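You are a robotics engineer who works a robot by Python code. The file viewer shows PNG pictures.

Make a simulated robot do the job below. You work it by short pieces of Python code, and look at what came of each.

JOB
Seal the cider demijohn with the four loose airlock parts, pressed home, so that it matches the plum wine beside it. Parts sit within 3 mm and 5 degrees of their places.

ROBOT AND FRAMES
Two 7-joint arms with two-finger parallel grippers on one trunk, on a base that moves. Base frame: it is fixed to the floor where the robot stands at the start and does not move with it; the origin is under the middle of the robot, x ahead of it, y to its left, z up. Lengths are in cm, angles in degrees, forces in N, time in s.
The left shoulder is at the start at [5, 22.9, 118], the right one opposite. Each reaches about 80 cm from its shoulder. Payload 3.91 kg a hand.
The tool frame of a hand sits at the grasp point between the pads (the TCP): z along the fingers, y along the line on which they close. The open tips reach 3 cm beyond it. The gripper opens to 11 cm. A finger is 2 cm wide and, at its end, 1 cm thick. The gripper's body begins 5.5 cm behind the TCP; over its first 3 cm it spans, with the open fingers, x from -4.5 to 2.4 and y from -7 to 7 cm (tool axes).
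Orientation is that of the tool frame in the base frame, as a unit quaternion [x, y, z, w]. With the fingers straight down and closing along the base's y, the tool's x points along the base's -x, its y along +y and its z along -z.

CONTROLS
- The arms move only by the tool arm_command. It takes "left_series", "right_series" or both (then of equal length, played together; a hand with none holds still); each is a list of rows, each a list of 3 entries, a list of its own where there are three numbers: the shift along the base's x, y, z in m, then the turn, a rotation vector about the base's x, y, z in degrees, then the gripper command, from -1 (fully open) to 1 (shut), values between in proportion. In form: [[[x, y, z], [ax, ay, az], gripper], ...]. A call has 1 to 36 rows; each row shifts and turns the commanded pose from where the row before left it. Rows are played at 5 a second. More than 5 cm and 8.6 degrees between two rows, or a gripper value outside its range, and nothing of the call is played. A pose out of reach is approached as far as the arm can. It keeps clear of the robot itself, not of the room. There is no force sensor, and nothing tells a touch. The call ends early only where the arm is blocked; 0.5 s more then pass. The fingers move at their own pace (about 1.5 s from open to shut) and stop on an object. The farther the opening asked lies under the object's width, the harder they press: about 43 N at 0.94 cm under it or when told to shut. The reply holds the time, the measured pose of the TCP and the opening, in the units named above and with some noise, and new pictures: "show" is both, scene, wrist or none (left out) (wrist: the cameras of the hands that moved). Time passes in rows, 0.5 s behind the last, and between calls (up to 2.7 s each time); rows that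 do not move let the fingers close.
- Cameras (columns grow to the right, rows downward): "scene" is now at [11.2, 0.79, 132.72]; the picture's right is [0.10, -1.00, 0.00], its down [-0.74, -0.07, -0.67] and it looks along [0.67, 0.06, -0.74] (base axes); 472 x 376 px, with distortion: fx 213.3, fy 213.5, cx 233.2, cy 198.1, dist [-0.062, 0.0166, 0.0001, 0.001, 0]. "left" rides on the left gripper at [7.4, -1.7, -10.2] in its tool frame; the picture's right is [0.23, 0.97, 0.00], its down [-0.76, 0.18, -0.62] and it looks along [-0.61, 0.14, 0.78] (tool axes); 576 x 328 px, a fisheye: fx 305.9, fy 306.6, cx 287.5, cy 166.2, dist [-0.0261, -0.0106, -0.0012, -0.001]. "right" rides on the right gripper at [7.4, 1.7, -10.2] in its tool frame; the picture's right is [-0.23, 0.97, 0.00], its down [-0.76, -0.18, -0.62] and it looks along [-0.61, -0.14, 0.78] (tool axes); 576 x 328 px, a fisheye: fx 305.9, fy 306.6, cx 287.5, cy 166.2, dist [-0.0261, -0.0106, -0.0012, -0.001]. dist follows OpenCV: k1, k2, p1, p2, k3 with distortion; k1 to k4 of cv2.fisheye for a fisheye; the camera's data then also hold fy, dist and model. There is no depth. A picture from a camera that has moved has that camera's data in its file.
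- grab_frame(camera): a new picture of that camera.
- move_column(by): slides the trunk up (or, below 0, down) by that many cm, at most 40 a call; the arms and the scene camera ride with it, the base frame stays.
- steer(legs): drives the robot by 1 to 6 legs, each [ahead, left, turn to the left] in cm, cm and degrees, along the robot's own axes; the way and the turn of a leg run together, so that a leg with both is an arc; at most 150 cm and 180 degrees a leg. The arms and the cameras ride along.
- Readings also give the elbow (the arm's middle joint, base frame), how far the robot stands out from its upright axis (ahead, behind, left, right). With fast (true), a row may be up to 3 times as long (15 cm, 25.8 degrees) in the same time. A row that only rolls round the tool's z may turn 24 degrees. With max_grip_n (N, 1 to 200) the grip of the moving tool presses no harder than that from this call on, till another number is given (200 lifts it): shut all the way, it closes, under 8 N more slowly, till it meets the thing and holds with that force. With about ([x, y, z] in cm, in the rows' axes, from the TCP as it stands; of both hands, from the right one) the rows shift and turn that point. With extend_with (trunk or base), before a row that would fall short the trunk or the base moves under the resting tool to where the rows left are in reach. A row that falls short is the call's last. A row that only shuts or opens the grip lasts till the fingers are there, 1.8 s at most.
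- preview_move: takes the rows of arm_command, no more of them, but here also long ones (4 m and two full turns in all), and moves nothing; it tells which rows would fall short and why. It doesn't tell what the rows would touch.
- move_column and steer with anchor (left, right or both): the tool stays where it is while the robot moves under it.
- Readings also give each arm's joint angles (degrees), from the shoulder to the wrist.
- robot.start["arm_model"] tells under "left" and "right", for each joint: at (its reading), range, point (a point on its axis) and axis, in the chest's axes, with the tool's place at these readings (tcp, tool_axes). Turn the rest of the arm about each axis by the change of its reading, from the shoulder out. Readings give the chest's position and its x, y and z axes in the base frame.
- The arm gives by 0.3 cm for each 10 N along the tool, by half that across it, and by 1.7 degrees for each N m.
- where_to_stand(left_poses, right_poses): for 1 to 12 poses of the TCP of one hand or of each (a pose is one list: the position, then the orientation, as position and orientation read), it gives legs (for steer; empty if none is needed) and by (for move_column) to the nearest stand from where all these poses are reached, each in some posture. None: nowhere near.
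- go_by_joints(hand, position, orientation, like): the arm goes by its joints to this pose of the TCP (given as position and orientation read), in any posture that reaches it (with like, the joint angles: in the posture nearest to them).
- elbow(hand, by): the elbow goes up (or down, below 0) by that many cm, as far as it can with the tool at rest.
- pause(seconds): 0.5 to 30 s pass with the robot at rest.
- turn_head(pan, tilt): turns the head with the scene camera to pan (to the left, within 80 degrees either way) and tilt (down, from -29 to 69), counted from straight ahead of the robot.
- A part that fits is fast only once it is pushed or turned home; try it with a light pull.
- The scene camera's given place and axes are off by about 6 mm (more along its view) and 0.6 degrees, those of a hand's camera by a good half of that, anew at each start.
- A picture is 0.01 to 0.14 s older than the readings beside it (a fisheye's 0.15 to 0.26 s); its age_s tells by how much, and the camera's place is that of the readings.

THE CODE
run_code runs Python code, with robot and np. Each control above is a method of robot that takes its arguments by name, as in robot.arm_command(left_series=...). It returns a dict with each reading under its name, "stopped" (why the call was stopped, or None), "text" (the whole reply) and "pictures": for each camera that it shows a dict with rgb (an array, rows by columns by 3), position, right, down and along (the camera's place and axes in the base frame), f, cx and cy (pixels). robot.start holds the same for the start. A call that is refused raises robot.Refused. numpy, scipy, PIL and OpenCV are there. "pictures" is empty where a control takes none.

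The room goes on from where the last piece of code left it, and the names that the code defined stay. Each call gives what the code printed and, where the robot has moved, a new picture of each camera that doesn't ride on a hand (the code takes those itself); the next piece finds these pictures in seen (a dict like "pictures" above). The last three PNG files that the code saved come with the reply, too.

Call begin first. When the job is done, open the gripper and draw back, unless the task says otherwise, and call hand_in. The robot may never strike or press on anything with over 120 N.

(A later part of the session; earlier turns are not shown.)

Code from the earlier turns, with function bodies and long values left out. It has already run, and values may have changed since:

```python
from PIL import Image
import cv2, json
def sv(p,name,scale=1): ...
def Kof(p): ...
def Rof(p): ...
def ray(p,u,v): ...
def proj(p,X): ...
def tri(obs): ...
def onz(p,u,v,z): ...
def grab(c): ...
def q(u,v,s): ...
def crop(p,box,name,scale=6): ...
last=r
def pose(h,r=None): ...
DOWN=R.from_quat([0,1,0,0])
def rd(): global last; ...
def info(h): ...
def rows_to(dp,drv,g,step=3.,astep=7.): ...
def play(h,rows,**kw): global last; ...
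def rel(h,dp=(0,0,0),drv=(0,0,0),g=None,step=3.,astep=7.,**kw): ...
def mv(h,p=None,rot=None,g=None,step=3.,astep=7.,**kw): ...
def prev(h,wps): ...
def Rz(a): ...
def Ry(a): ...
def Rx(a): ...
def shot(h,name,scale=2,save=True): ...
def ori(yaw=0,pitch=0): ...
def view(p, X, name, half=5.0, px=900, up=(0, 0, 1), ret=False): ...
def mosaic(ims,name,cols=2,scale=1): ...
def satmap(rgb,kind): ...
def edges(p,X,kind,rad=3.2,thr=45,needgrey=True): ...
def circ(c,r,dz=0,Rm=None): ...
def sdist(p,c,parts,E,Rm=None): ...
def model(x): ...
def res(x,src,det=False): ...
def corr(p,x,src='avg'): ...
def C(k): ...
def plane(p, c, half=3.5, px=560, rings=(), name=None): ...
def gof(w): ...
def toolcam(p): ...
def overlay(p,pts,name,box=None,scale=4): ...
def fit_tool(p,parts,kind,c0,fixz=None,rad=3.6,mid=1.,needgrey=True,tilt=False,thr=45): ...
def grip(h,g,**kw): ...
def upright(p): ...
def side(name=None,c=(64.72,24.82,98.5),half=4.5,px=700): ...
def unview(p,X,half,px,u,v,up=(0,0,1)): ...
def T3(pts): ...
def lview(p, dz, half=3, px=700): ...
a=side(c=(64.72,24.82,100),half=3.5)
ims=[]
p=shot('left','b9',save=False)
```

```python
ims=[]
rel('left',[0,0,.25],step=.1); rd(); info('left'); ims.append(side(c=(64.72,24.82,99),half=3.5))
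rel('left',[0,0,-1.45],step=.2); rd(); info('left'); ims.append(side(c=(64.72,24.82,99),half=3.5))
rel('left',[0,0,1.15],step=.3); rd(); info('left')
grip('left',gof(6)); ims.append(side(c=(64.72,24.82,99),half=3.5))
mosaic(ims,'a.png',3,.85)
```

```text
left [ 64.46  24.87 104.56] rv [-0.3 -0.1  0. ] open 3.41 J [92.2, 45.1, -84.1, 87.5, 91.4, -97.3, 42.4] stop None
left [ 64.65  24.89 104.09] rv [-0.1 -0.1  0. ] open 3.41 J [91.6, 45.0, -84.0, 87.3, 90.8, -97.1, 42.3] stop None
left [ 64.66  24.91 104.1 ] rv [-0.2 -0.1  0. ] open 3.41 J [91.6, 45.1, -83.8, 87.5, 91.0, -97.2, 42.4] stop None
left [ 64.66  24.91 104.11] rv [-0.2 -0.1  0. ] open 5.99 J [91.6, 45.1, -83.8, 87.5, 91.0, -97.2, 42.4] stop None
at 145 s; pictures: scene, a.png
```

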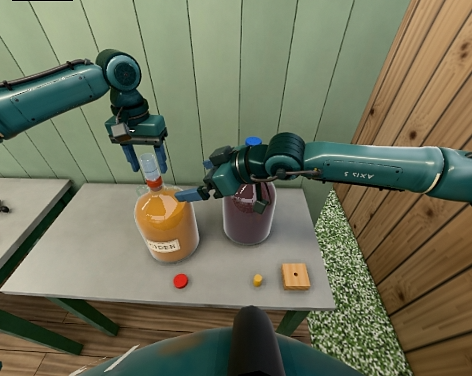

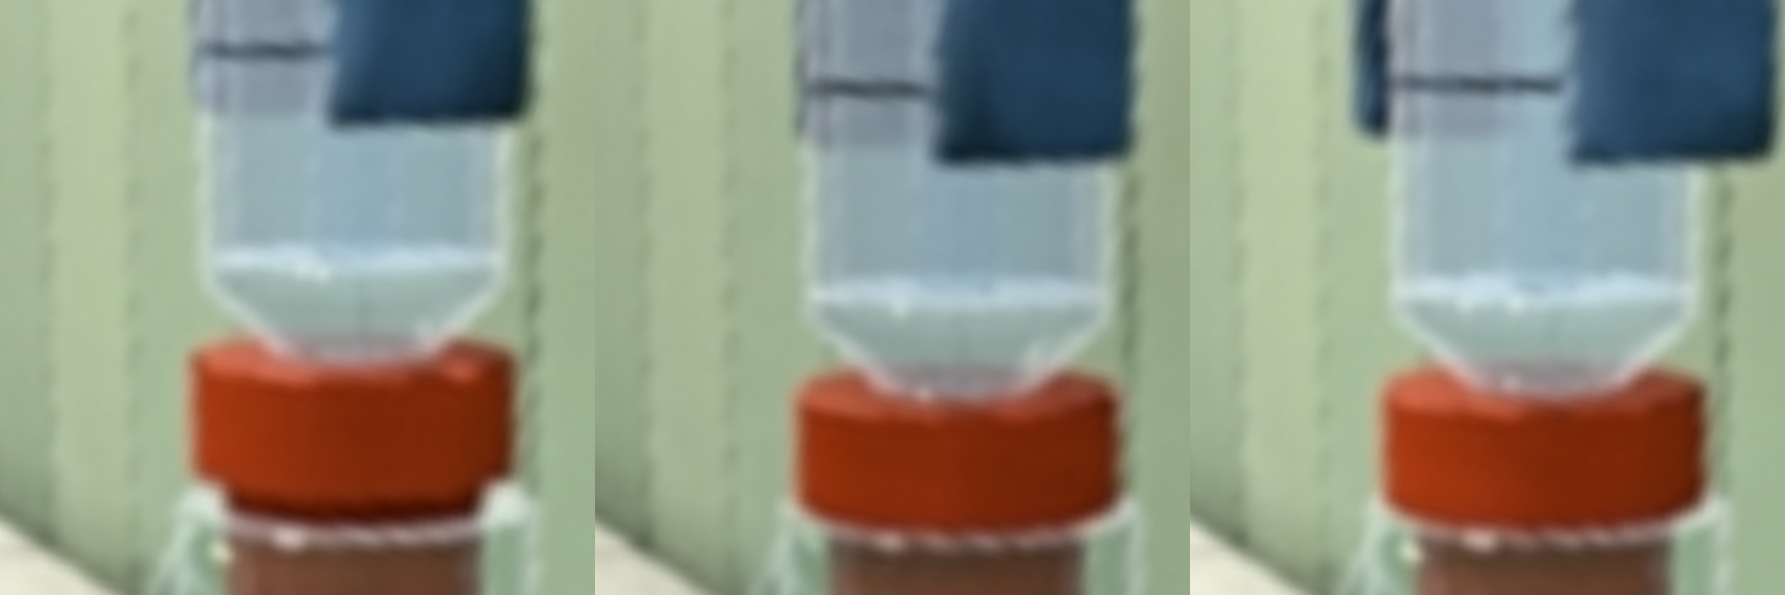

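```python
def bungz():
    im=side(c=(64.72,24.82,97),half=4,px=800).astype(float)
    red=im[...,0]-im[...,1]
    col=red[:,300:320].mean(1)   # left part of the flange
    top=np.where(col>60)[0][0]; t=top-1+(60-col[top-1])/(col[top]-col[top-1])
    return im.astype(np.uint8),t
grip('left',1,max_grip_n=43)
rel('left',[0,0,-0.2],step=.1); rd()
ims=[]; cz=-0.2
for d in (0,.1,.1,.06,.06,.05):
    if d: rel('left',[0,0,d],step=.03); rd()
    cz+=d; im,t=bungz(); ims.append(im[200:600,150:750]); print(round(cz,2),last['left_position'],round(t,1))
mosaic(ims,'a.png',3)
```

```text
left [ 64.66  24.91 104.11] rv [-0.2 -0.1  0. ] open 3.38 J [91.7, 45.1, -83.8, 87.5, 91.0, -97.2, 42.4] stop None
-0.2 [64.65, 24.9, 104.11] 292.7
-0.1 [64.65, 24.94, 104.12] 294.3
0.0 [64.66, 24.93, 104.11] 292.1
0.06 [64.62, 24.91, 104.12] 291.4
0.12 [64.47, 24.93, 104.17] 286.6
0.17 [64.47, 24.93, 104.18] 283.1
at 153 s; pictures: scene, a.png
```

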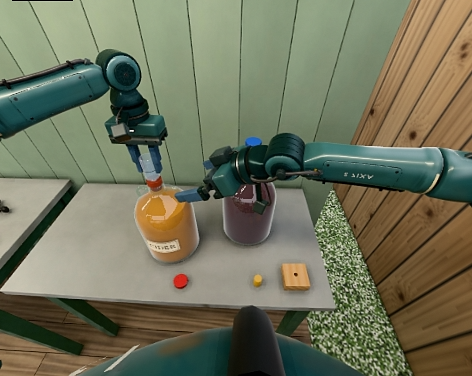

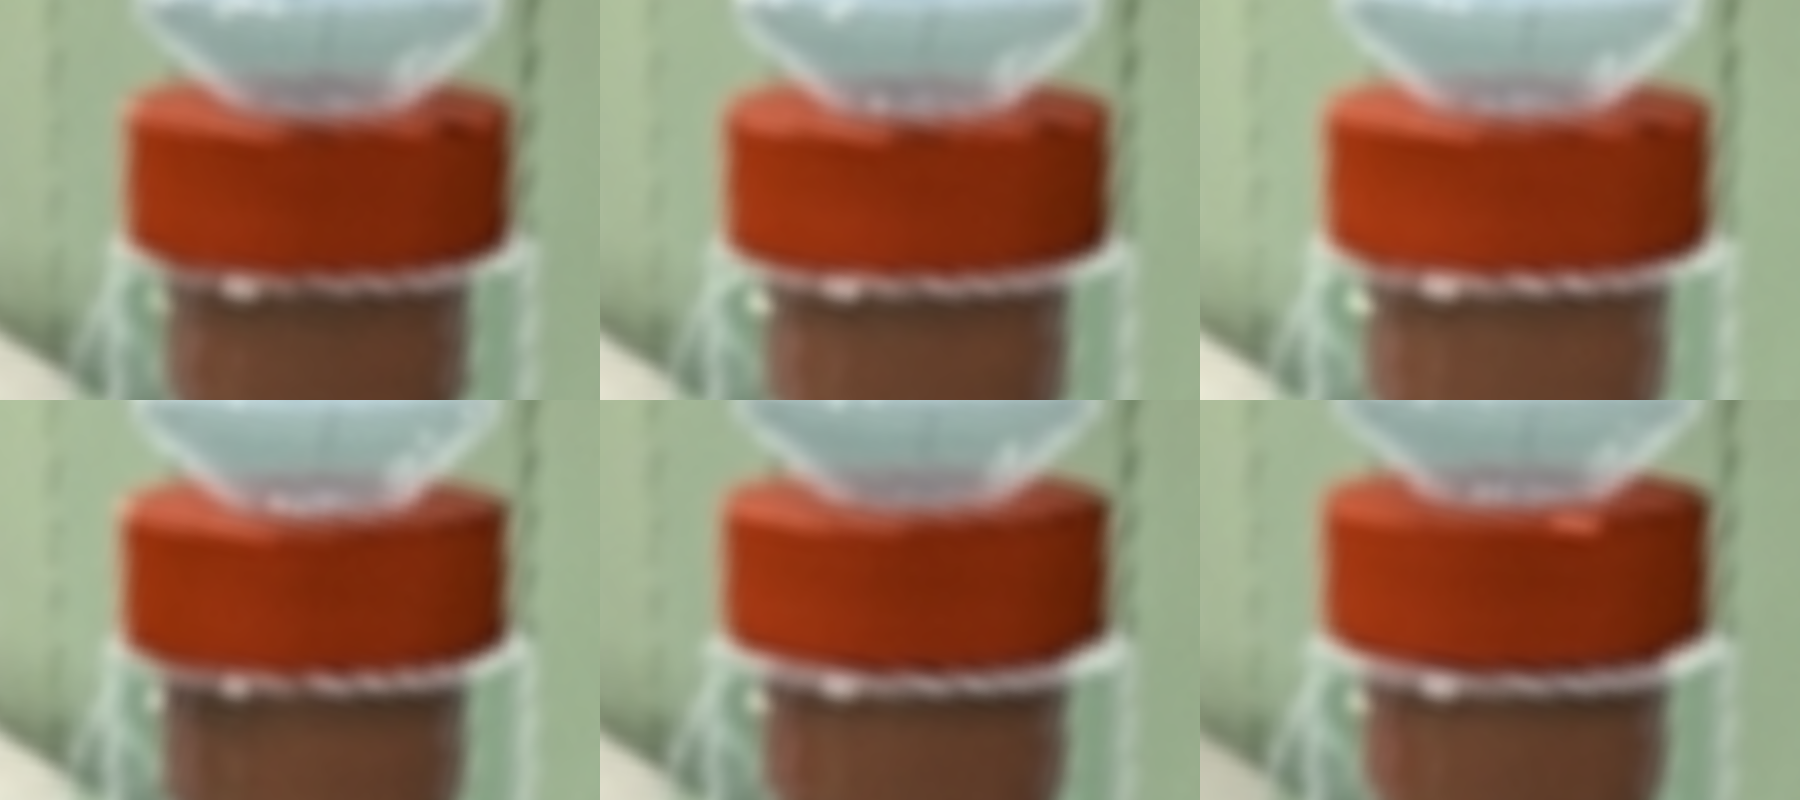

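```python
def meas():
    im=side(c=(64.72,24.82,98),half=5,px=1000).astype(float)
    red=im[...,0]-im[...,1]
    out=[]
    for a,b in((395,415),(690,710)):
        col=red[:,a:b].mean(1); top=np.where(col>50)[0][0]; out.append(top-1+(50-col[top-1])/(col[top]-col[top-1]))
    return im.astype(np.uint8),np.array(out)
im,t=meas(); Image.fromarray(im).save('b.png'); print(t)
log=[]
for d in (.15,.15,.15,.2,-.2,-.15,-.15,-.1,-.1,-.1,-.1,-.1,-.2):
    rel('left',[0,0,d],step=.05); rd(); cz+=d; im,t=meas(); log.append((cz,*t)); print(round(cz,2),last['left_position'],np.round(t,1),round(t.mean()/100+cz,3))
```

```text
[480.674 482.655]
0.32 [64.57, 24.94, 104.31] [462.5 464.8] 4.956
0.47 [64.69, 24.85, 104.48] [454.1 456.6] 5.023
0.62 [64.52, 24.85, 104.79] [426.4 426. ] 4.882
0.82 [64.59, 25.01, 104.85] [415.8 414.1] 4.97
0.62 [64.51, 24.85, 104.54] [431.9 434.5] 4.952
0.47 [64.47, 24.88, 104.56] [447.9 449.9] 4.959
0.32 [64.5, 25.01, 104.42] [459.1 459.1] 4.911
0.22 [64.5, 24.86, 104.24] [472.7 474.9] 4.958
0.12 [64.49, 24.9, 104.14] [483.  484.8] 4.959
0.02 [64.49, 24.9, 104.14] [483.3 485. ] 4.862
-0.08 [64.53, 24.94, 104.14] [491.8 492.4] 4.841
-0.18 [64.53, 24.93, 104.14] [491.7 492.8] 4.742
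-0.38 [64.52, 24.93, 104.14] [493.8 493.1] 4.555
at 170 s; pictures: scene, b.png
```

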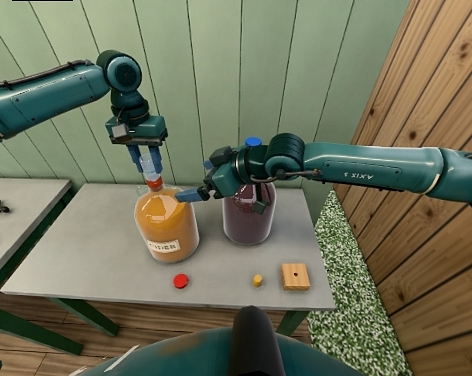

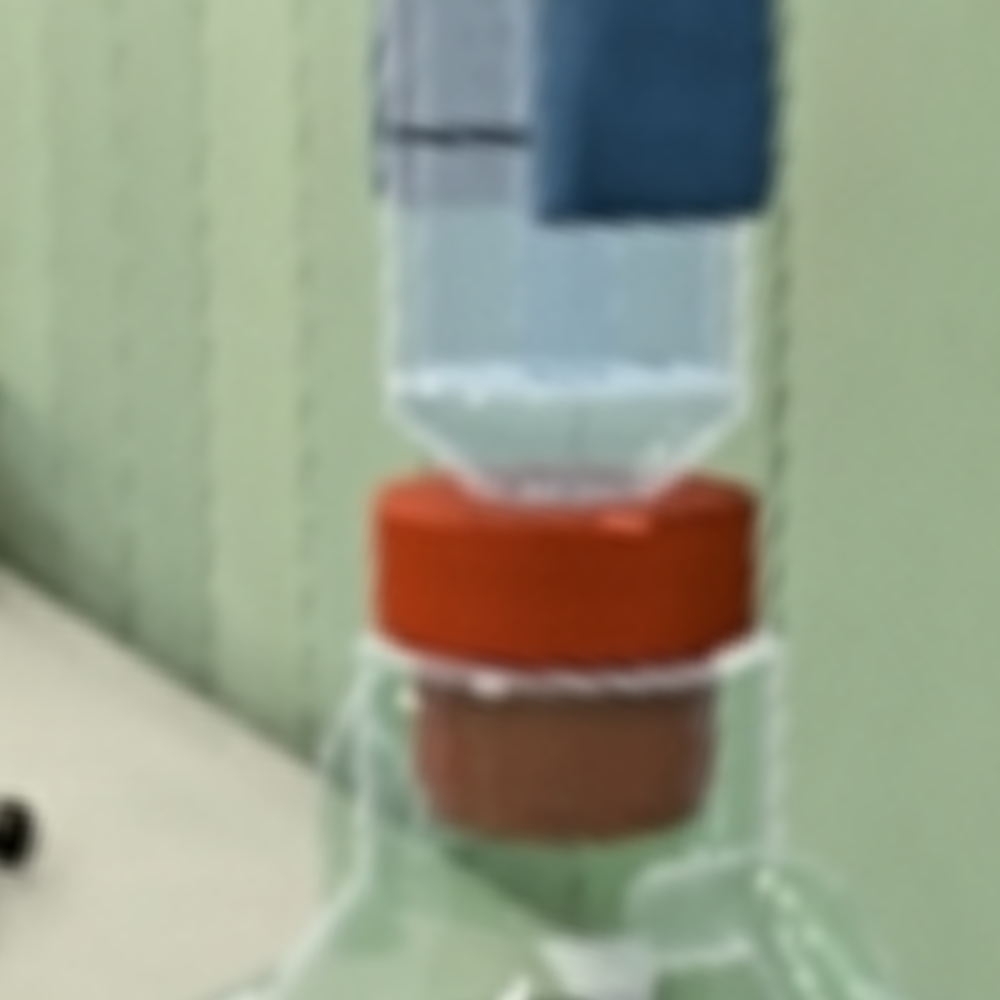

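```python
def goz(z,step=.15,w=0):
    global cz
    rel('left',[0,0,z-cz],step=step); cz=z
    if w: robot.pause(seconds=w)
    rd(); im,t=meas()
    print(round(cz,2),last['left_position'],np.round((pose('left')[1]*DOWN.inv()).as_rotvec(degrees=True),1),np.round(t,1),'pull N',round((t.mean()/100+cz-4.95)/.03,1),last['stopped']); return im
goz(-1.35,w=2); goz(0); goz(.1,.05); goz(.16,.05); im=goz(.22,.05); Image.fromarray(im).save('b.png')
```

```text
-1.35 [64.48, 24.93, 104.14] [-0.2 -0.5  0. ] [506.1 500.2] pull N -42.3 None
0 [64.53, 25.0, 104.15] [-0.3 -0.1  0. ] [492.5 493.5] pull N -0.7 None
0.1 [64.51, 24.97, 104.19] [-0.3 -0.3 -0.1] [488.  491.6] pull N 1.6 None
0.16 [64.61, 24.88, 104.22] [-0.2 -0.3 -0.1] [479.8 483.4] pull N 0.9 None
0.22 [64.61, 24.88, 104.23] [-0.2 -0.3  0. ] [478.4 486. ] pull N 3.1 None
at 180 s; pictures: scene, b.png
```

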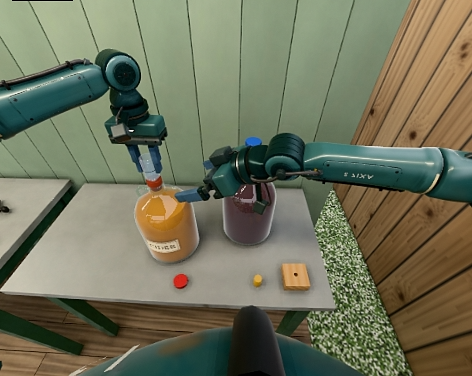

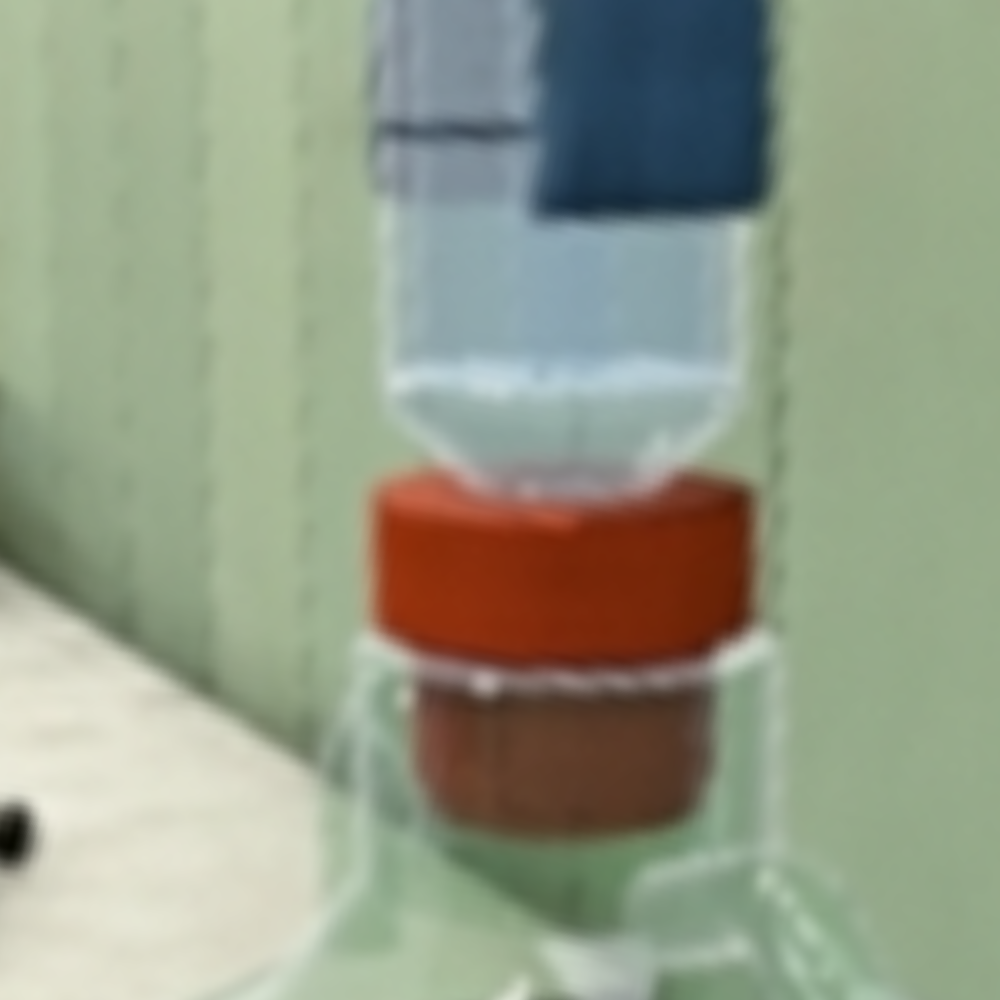

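```python
ims=[]
for z in (.27,.32,.37,.42,.5,.6):
    ims.append(goz(z,.05)[400:900,300:850])
mosaic(ims,'a.png',3)
```

```text
0.27 [64.55, 24.86, 104.33] [-0.1  0.   0.1] [464.8 472.1] pull N 0.1 None
0.32 [64.53, 24.95, 104.46] [-0.1  0.   0.1] [457.4 459.3] pull N -1.6 None
0.37 [64.53, 24.94, 104.45] [-0.1  0.   0. ] [458.7 459.7] pull N 0.4 None
0.42 [64.47, 24.85, 104.24] [-0.2 -0.3  0. ] [454.4 452.8] pull N 0.2 None
0.5 [64.53, 24.81, 104.51] [-0.2 -0.2  0. ] [444.4 447.6] pull N 0.3 None
0.6 [64.51, 24.82, 104.7] [-0.2 -0.1  0. ] [434.4 435.5] pull N -0.0 None
at 186 s; pictures: scene, a.png
```

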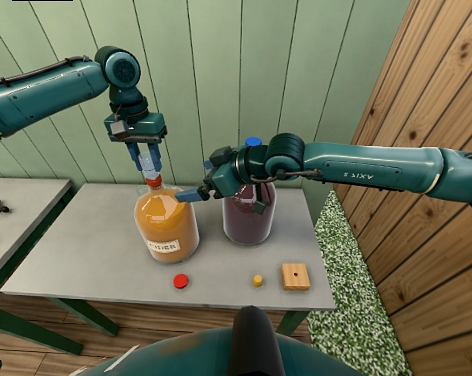

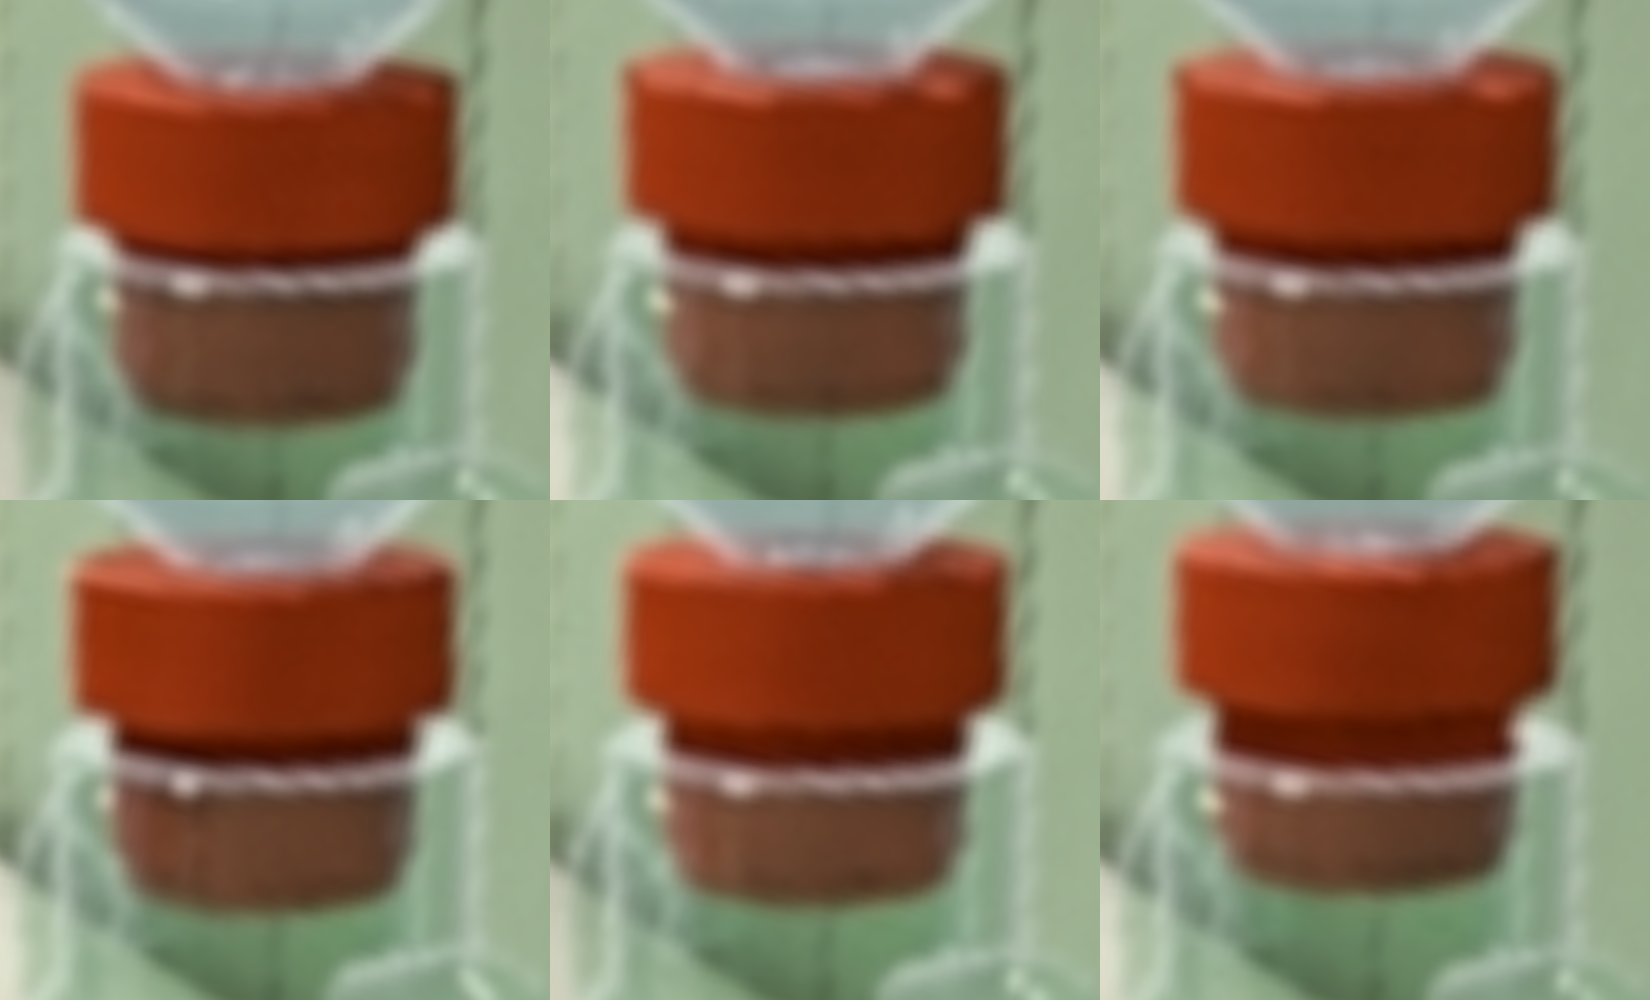

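```python
def look(): return side(c=(64.72,24.82,98),half=5,px=1000)
rel('left',[0,0,3.2-cz],step=.4); cz=3.2; rd(); a=look()
rel('left',[0.03,0,1.9-cz],step=.3); cz=1.9; rd(); b=look()
rel('left',[0,0,1.2-cz],step=.2); cz=1.2; rd(); info('left'); c=look()
mosaic([i[:900,300:850] for i in(a,b,c)],'a.png',3)
```

```text
left [ 64.59  24.85 105.27] rv [-0.2 -0.1  0. ] open 3.38 J [93.7, 44.9, -84.7, 87.0, 92.4, -97.8, 42.2] stop None
at 192 s; pictures: scene, a.png
```

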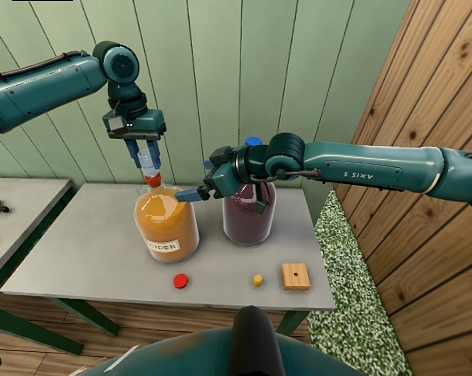

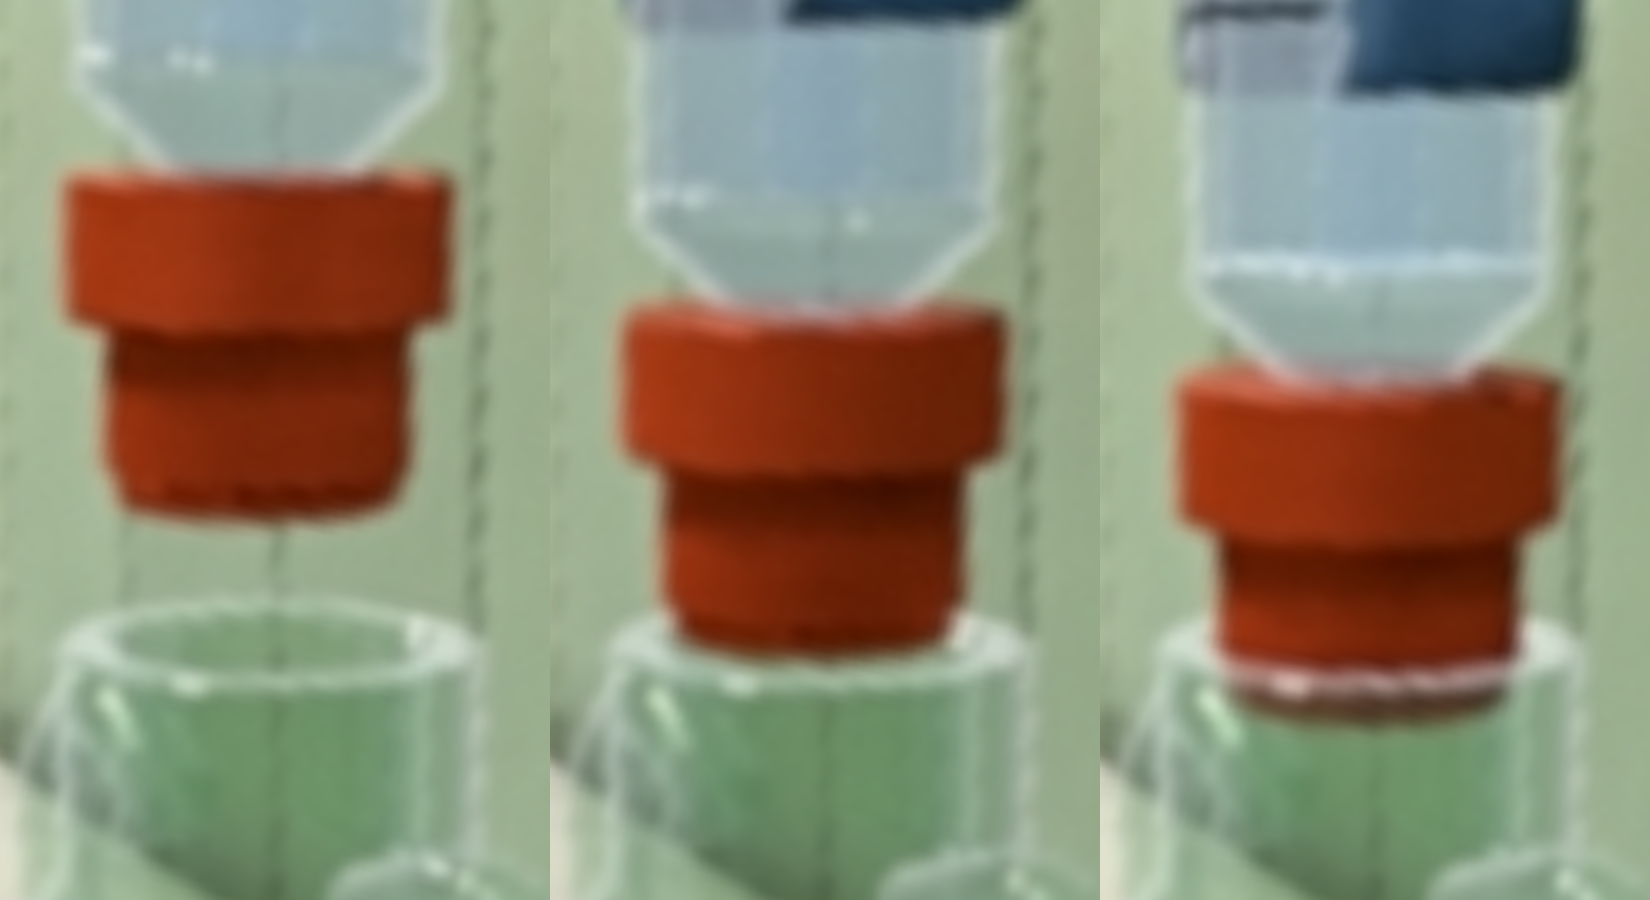

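```python
goz(.4,.2); goz(.1); goz(-.3); goz(-1.3,w=1); goz(0); goz(.12,.05); goz(.2,.05); im=goz(.27,.05); Image.fromarray(im).save('b.png')
```

```text
0.4 [64.65, 24.97, 104.53] [-0.2 -0.1  0. ] [444.2 447.8] pull N -3.0 None
0.1 [64.6, 24.95, 104.17] [-0.2 -0.1  0. ] [480.7 483.7] pull N -0.9 None
-0.3 [64.49, 24.85, 104.16] [-0.1 -0.2  0. ] [491.8 492.8] pull N -10.9 None
-1.3 [64.48, 24.83, 104.15] [ 0.  -0.2  0.1] [505.4 501.5] pull N -40.5 None
0 [64.64, 24.8, 104.16] [-0.1 -0.1 -0.1] [485.9 486.7] pull N -2.9 None
0.12 [64.5, 24.83, 104.33] [-0.1  0.   0. ] [472.4 475.5] pull N -3.0 None
0.2 [64.5, 24.82, 104.33] [-0.1  0.  -0.1] [472.6 475. ] pull N -0.4 None
0.27 [64.56, 24.91, 104.39] [-0.3  0.   0. ] [459.1 459.4] pull N -2.9 None
at 205 s; pictures: scene, b.png
```

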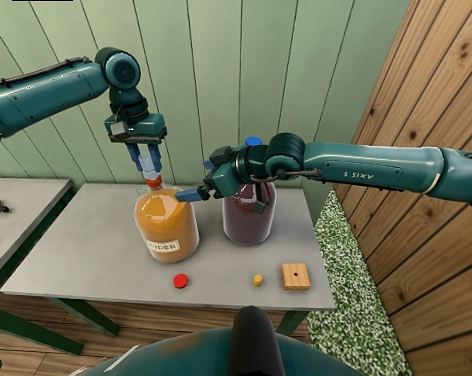

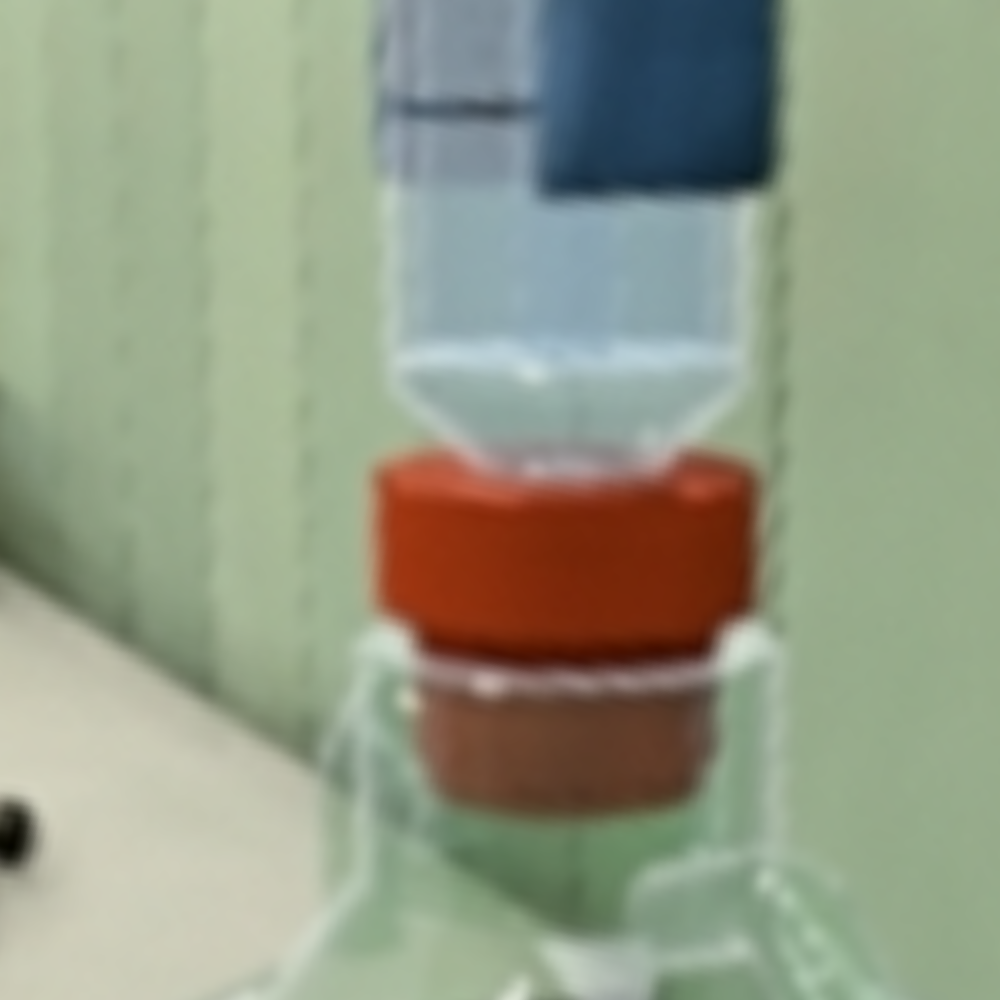

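```python
goz(-.3); goz(-1.7); im=goz(-2.2,.1,w=1); info('left'); print(last['text']); Image.fromarray(im).save('a.png')
```

```text
-0.3 [64.7, 24.69, 104.13] [ 0.  -0.2 -0.1] [491.7 493. ] pull N -10.9 None
-1.7 [64.69, 24.68, 104.13] [ 0.  -0.6  0.1] [509.3 502.1] pull N -53.1 None
-2.2 [64.54, 24.83, 103.88] [-0.1 -1.3 -0.1] [520.9 510.2] pull N -66.5 None
left [ 64.54  24.83 103.88] rv [-0.1 -1.3 -0.1] open 3.38 J [91.4, 45.2, -84.2, 87.8, 90.2, -96.1, 42.4] stop None
clock: 212.1
left_position: [64.54, 24.83, 103.88]
left_orientation: [0.001, 1.0, -0.001, 0.011]
left_opening: 3.38
left_joint angles: [91.4, 45.2, -84.2, 87.8, 90.2, -96.1, 42.4]
left_elbow: [41.09, 43.53, 119.18]
right_position: [59.94, 10.75, 103.72]
right_orientation: [-0.517, 0.696, 0.295, 0.402]
right_opening: 11.02
right_joint angles: [86.5, 23.9, -95.4, 101.3, -104.6, 24.6, -168.4]
right_elbow: [47.36, -33.46, 116.3]
trunk travel left (down, up): [-40.4, 9.9]
robot x, y, heading: [13.11, 0.45, 0.1]
stands out: [56.1, 29.5, 49.9, 39.4]
chest position: [12.75, -0.09, 118.49]
chest axes: [[1.0, 0.0024, 0.0033], [-0.0024, 1.0, 0.001], [-0.0033, -0.001, 1.0]]
head pan, tilt: [5.0, 45.1]
at 212 s; pictures: scene, a.png
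```

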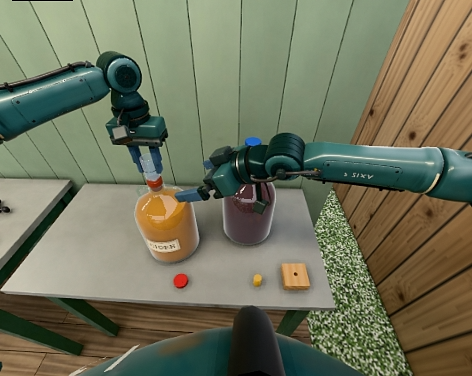

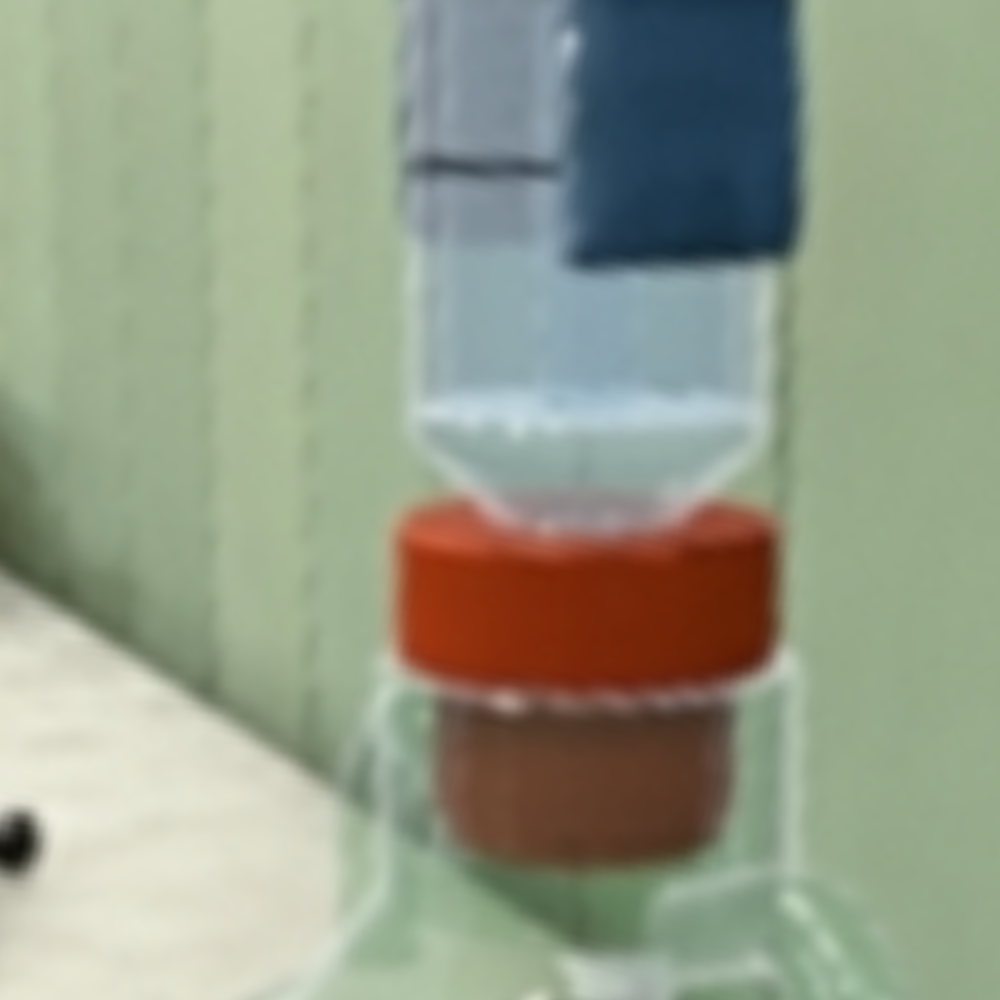

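```python
goz(-.3); goz(-.15,.05); goz(-.05,.05); goz(.05,.05); im=goz(.15,.05); Image.fromarray(im).save('b.png')
```

```text
-0.3 [64.76, 24.84, 104.04] [-0.3 -0.5 -0.1] [491.9 495. ] pull N -10.5 None
-0.15 [64.78, 24.82, 104.05] [-0.2 -0.3  0. ] [486.4 492.7] pull N -6.8 None
-0.05 [64.78, 24.85, 104.06] [-0.5 -0.3 -0.2] [483.8 488. ] pull N -4.7 None
0.05 [64.6, 24.91, 104.14] [-0.6 -0.3 -0.2] [477.  485.9] pull N -2.8 None
0.15 [64.66, 24.93, 104.16] [-0.6 -0.3 -0.2] [470.6 478.9] pull N -1.8 None
at 220 s; pictures: scene, b.png
```

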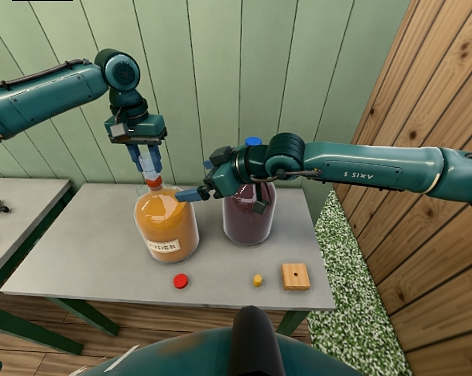

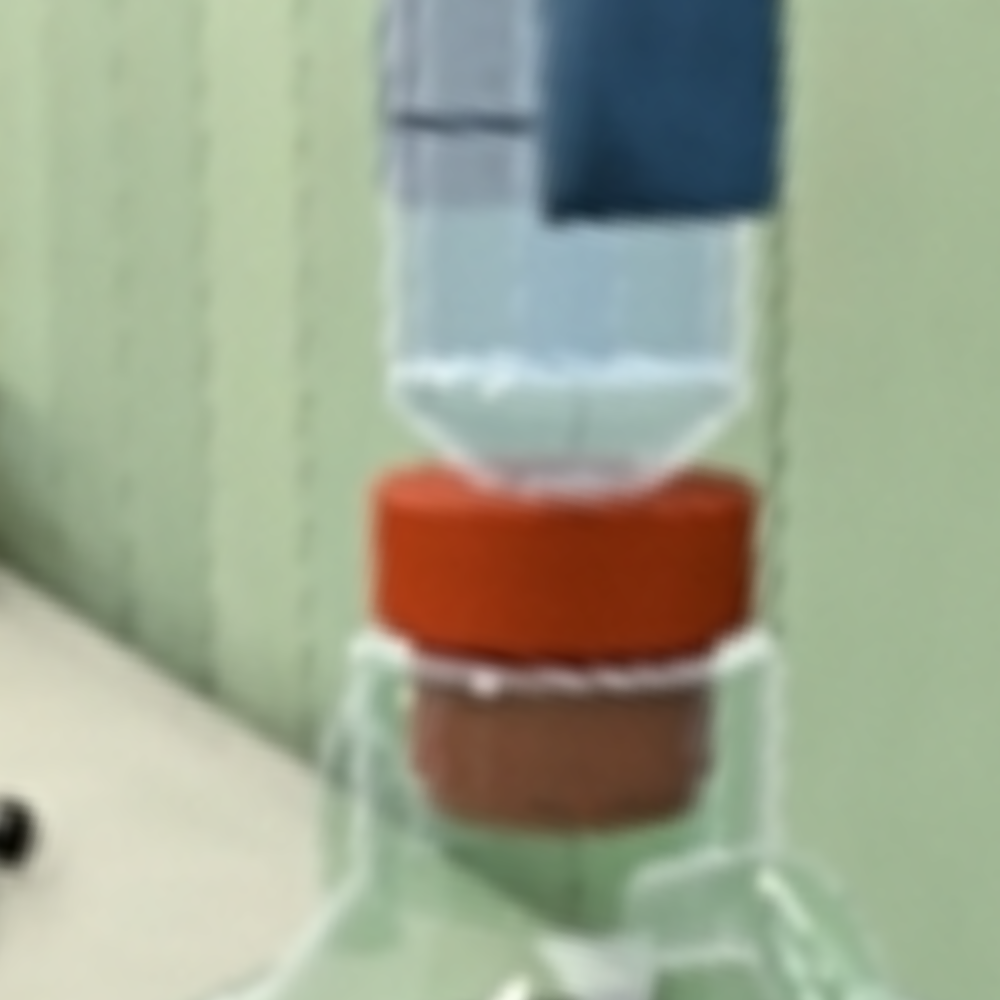

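```python
goz(-.25); grip('left',gof(5.5))
rel('left',[0.1,-0.05,-3.5],step=.5); p=shot('left','b10',save=False); info('left'); a=look()
mosaic([cv2.resize(a,(700,700)),lview(p,1,4)],'a.png',2)
```

```text
-0.25 [64.69, 24.82, 104.06] [-0.3 -0.5 -0.2] [477.3 487. ] pull N -12.6 None
left [ 64.52  24.98 103.96] rv [-0.3  0.1 -0.1] open 5.5 J [91.3, 45.3, -84.5, 87.6, 91.0, -96.2, 42.3] stop None
left [ 64.6   24.73 100.53] rv [-0.3  0.2 -0.1] open 5.5 J [87.6, 45.2, -85.4, 87.8, 88.5, -92.6, 42.3] stop None
at 225 s; pictures: scene, a.png
```

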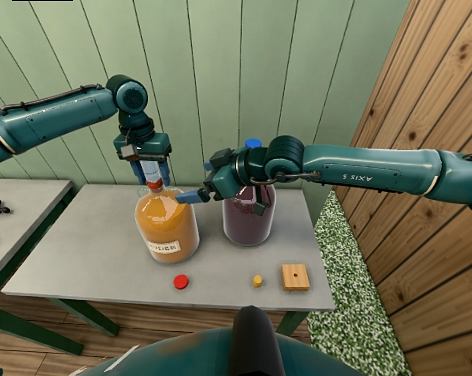

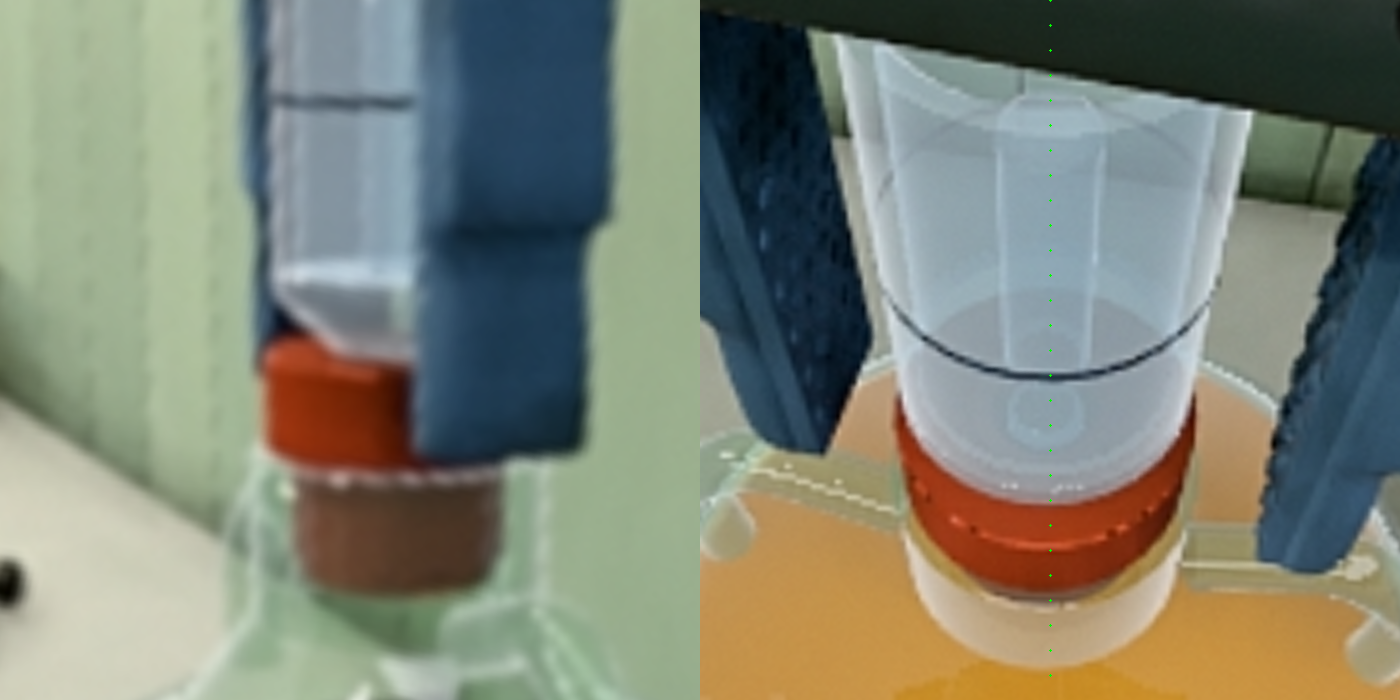

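```python
rel('left',[0.03,0.05,0],[0.25,-0.15,0]); grip('left',1,max_grip_n=43); cz=0
def meas():
    im=look().astype(float); red=im[...,0]-im[...,1]
    col=red[:,395:415].mean(1); top=np.where(col>50)[0][0]; t=top-1+(50-col[top-1])/(col[top]-col[top-1])
    return im.astype(np.uint8),np.array([t])
a=goz(0); b=goz(-1.1,w=1); goz(-.1); goz(.08,.05); goz(.16,.05); c=goz(.24,.05)
mosaic([i[:900,300:850] for i in(a,b,c)],'a.png',3)
```

```text
left [ 64.58  24.81 100.49] rv [ 0.2 -0.3 -0.1] open 3.58 J [87.7, 45.4, -85.5, 88.4, 87.9, -92.6, 42.7] stop None
0 [64.58, 24.81, 100.49] [ 0.2 -0.3 -0.1] [490.5] pull N -1.5 None
-1.1 [64.57, 24.81, 100.48] [ 0.1 -0.6  0. ] [510.5] pull N -31.5 None
-0.1 [64.57, 24.81, 100.48] [ 0.1 -0.6  0. ] [497.2] pull N -2.6 None
0.08 [64.58, 24.81, 100.48] [ 0.1 -0.5  0. ] [496.2] pull N 3.1 None
0.16 [64.58, 24.81, 100.48] [ 0.1 -0.5  0. ] [493.2] pull N 4.7 None
0.24 [64.58, 24.81, 100.48] [ 0.  -0.5  0. ] [489.] pull N 6.0 None
at 237 s; pictures: scene, a.png
```

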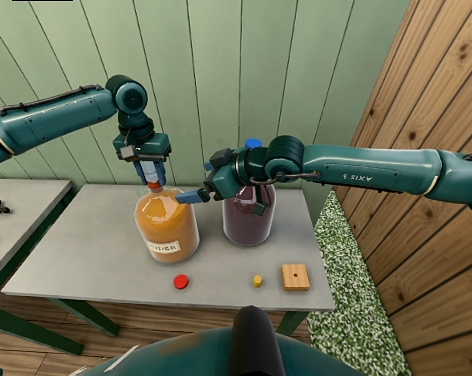

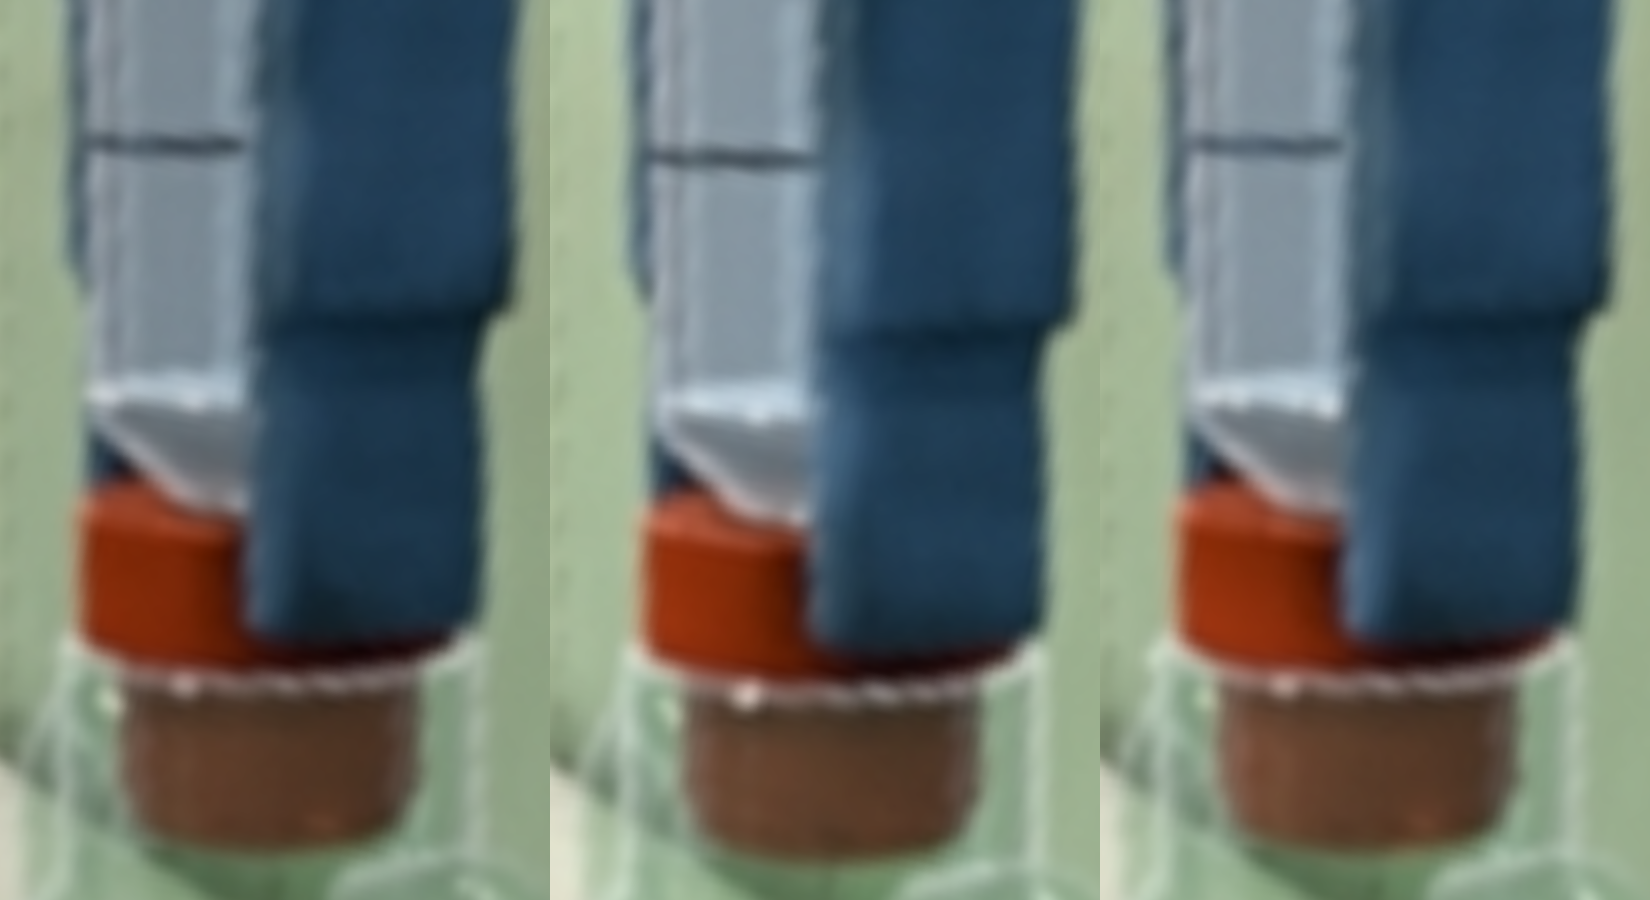

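```python
for z in (.31,.38,.45):
    c=goz(z,.05)
    if last['left_position'][2]>100.6: break
Image.fromarray(c).save('a.png')
```

```text
0.31 [64.58, 24.81, 100.48] [ 0.1 -0.5  0. ] [486.] pull N 7.3 None
0.38 [64.58, 24.81, 100.48] [ 0.  -0.5  0. ] [485.9] pull N 9.6 None
0.45 [64.58, 24.81, 100.48] [ 0.  -0.5  0. ] [485.5] pull N 11.8 None
at 240 s; pictures: scene, a.png
```

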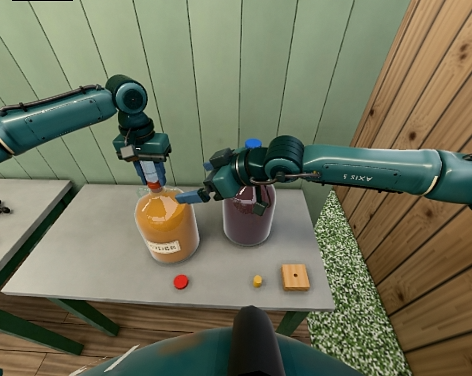

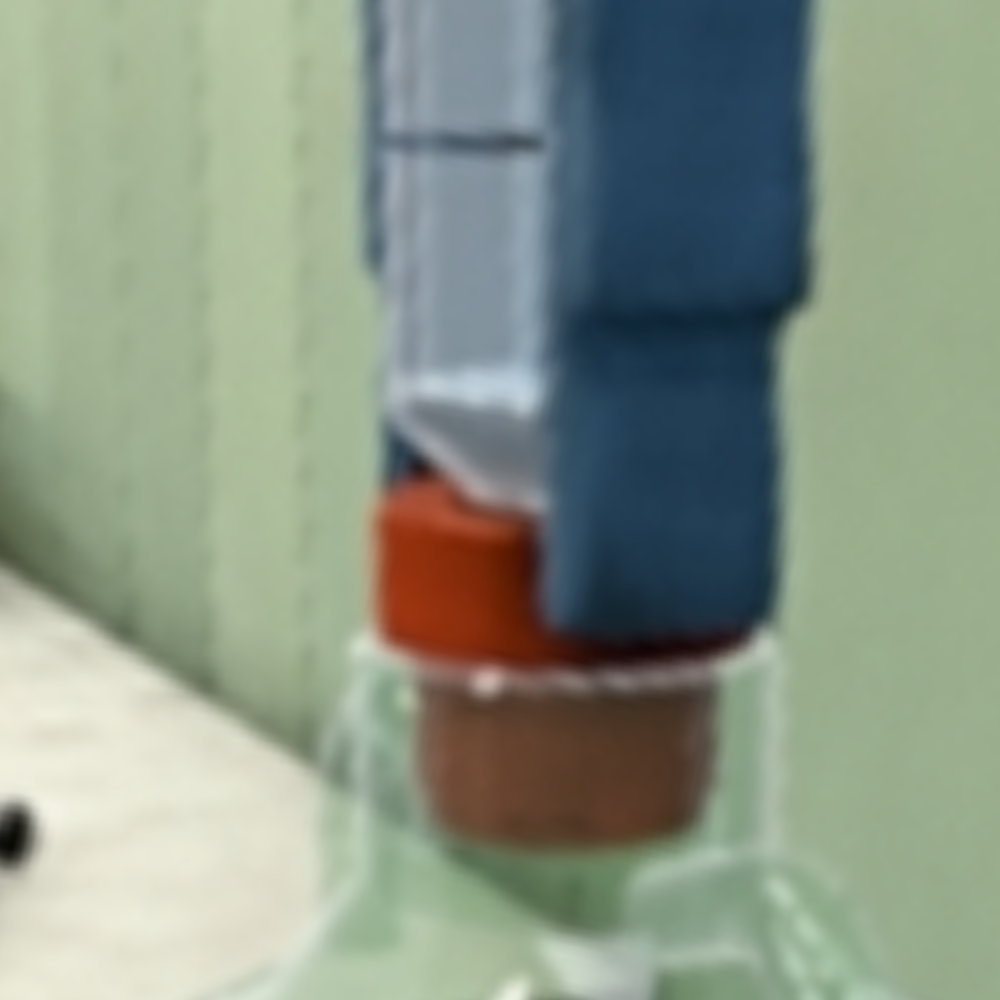

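```python
goz(-.6); goz(0); pa=shot('left','t1',save=False); a=look(); info('left')
grip('left',gof(4.6)); pb=shot('left','t2',save=False); b=look(); info('left')
mosaic([lview(pa,2,4),lview(pb,2,4),cv2.resize(a,(700,700)),cv2.resize(b,(700,700))],'a.png',2)
```

```text
-0.6 [64.57, 24.81, 100.48] [ 0.1 -0.6  0. ] [497.5] pull N -19.2 None
0 [64.58, 24.81, 100.48] [ 0.1 -0.5  0. ] [492.8] pull N -0.7 None
left [ 64.58  24.81 100.48] rv [ 0.1 -0.5  0. ] open 3.58 J [87.2, 45.4, -84.8, 88.4, 87.6, -92.8, 42.7] stop None
left [ 64.77  24.85 100.45] rv [ 0.1 -0.5  0. ] open 4.58 J [87.1, 45.4, -84.9, 88.5, 87.5, -92.8, 42.7] stop None
left [ 64.77  24.85 100.46] rv [ 0.1 -0.5  0. ] open 4.58 J [87.1, 45.4, -84.9, 88.5, 87.5, -92.7, 42.7] stop None
at 245 s; pictures: scene, a.png
```

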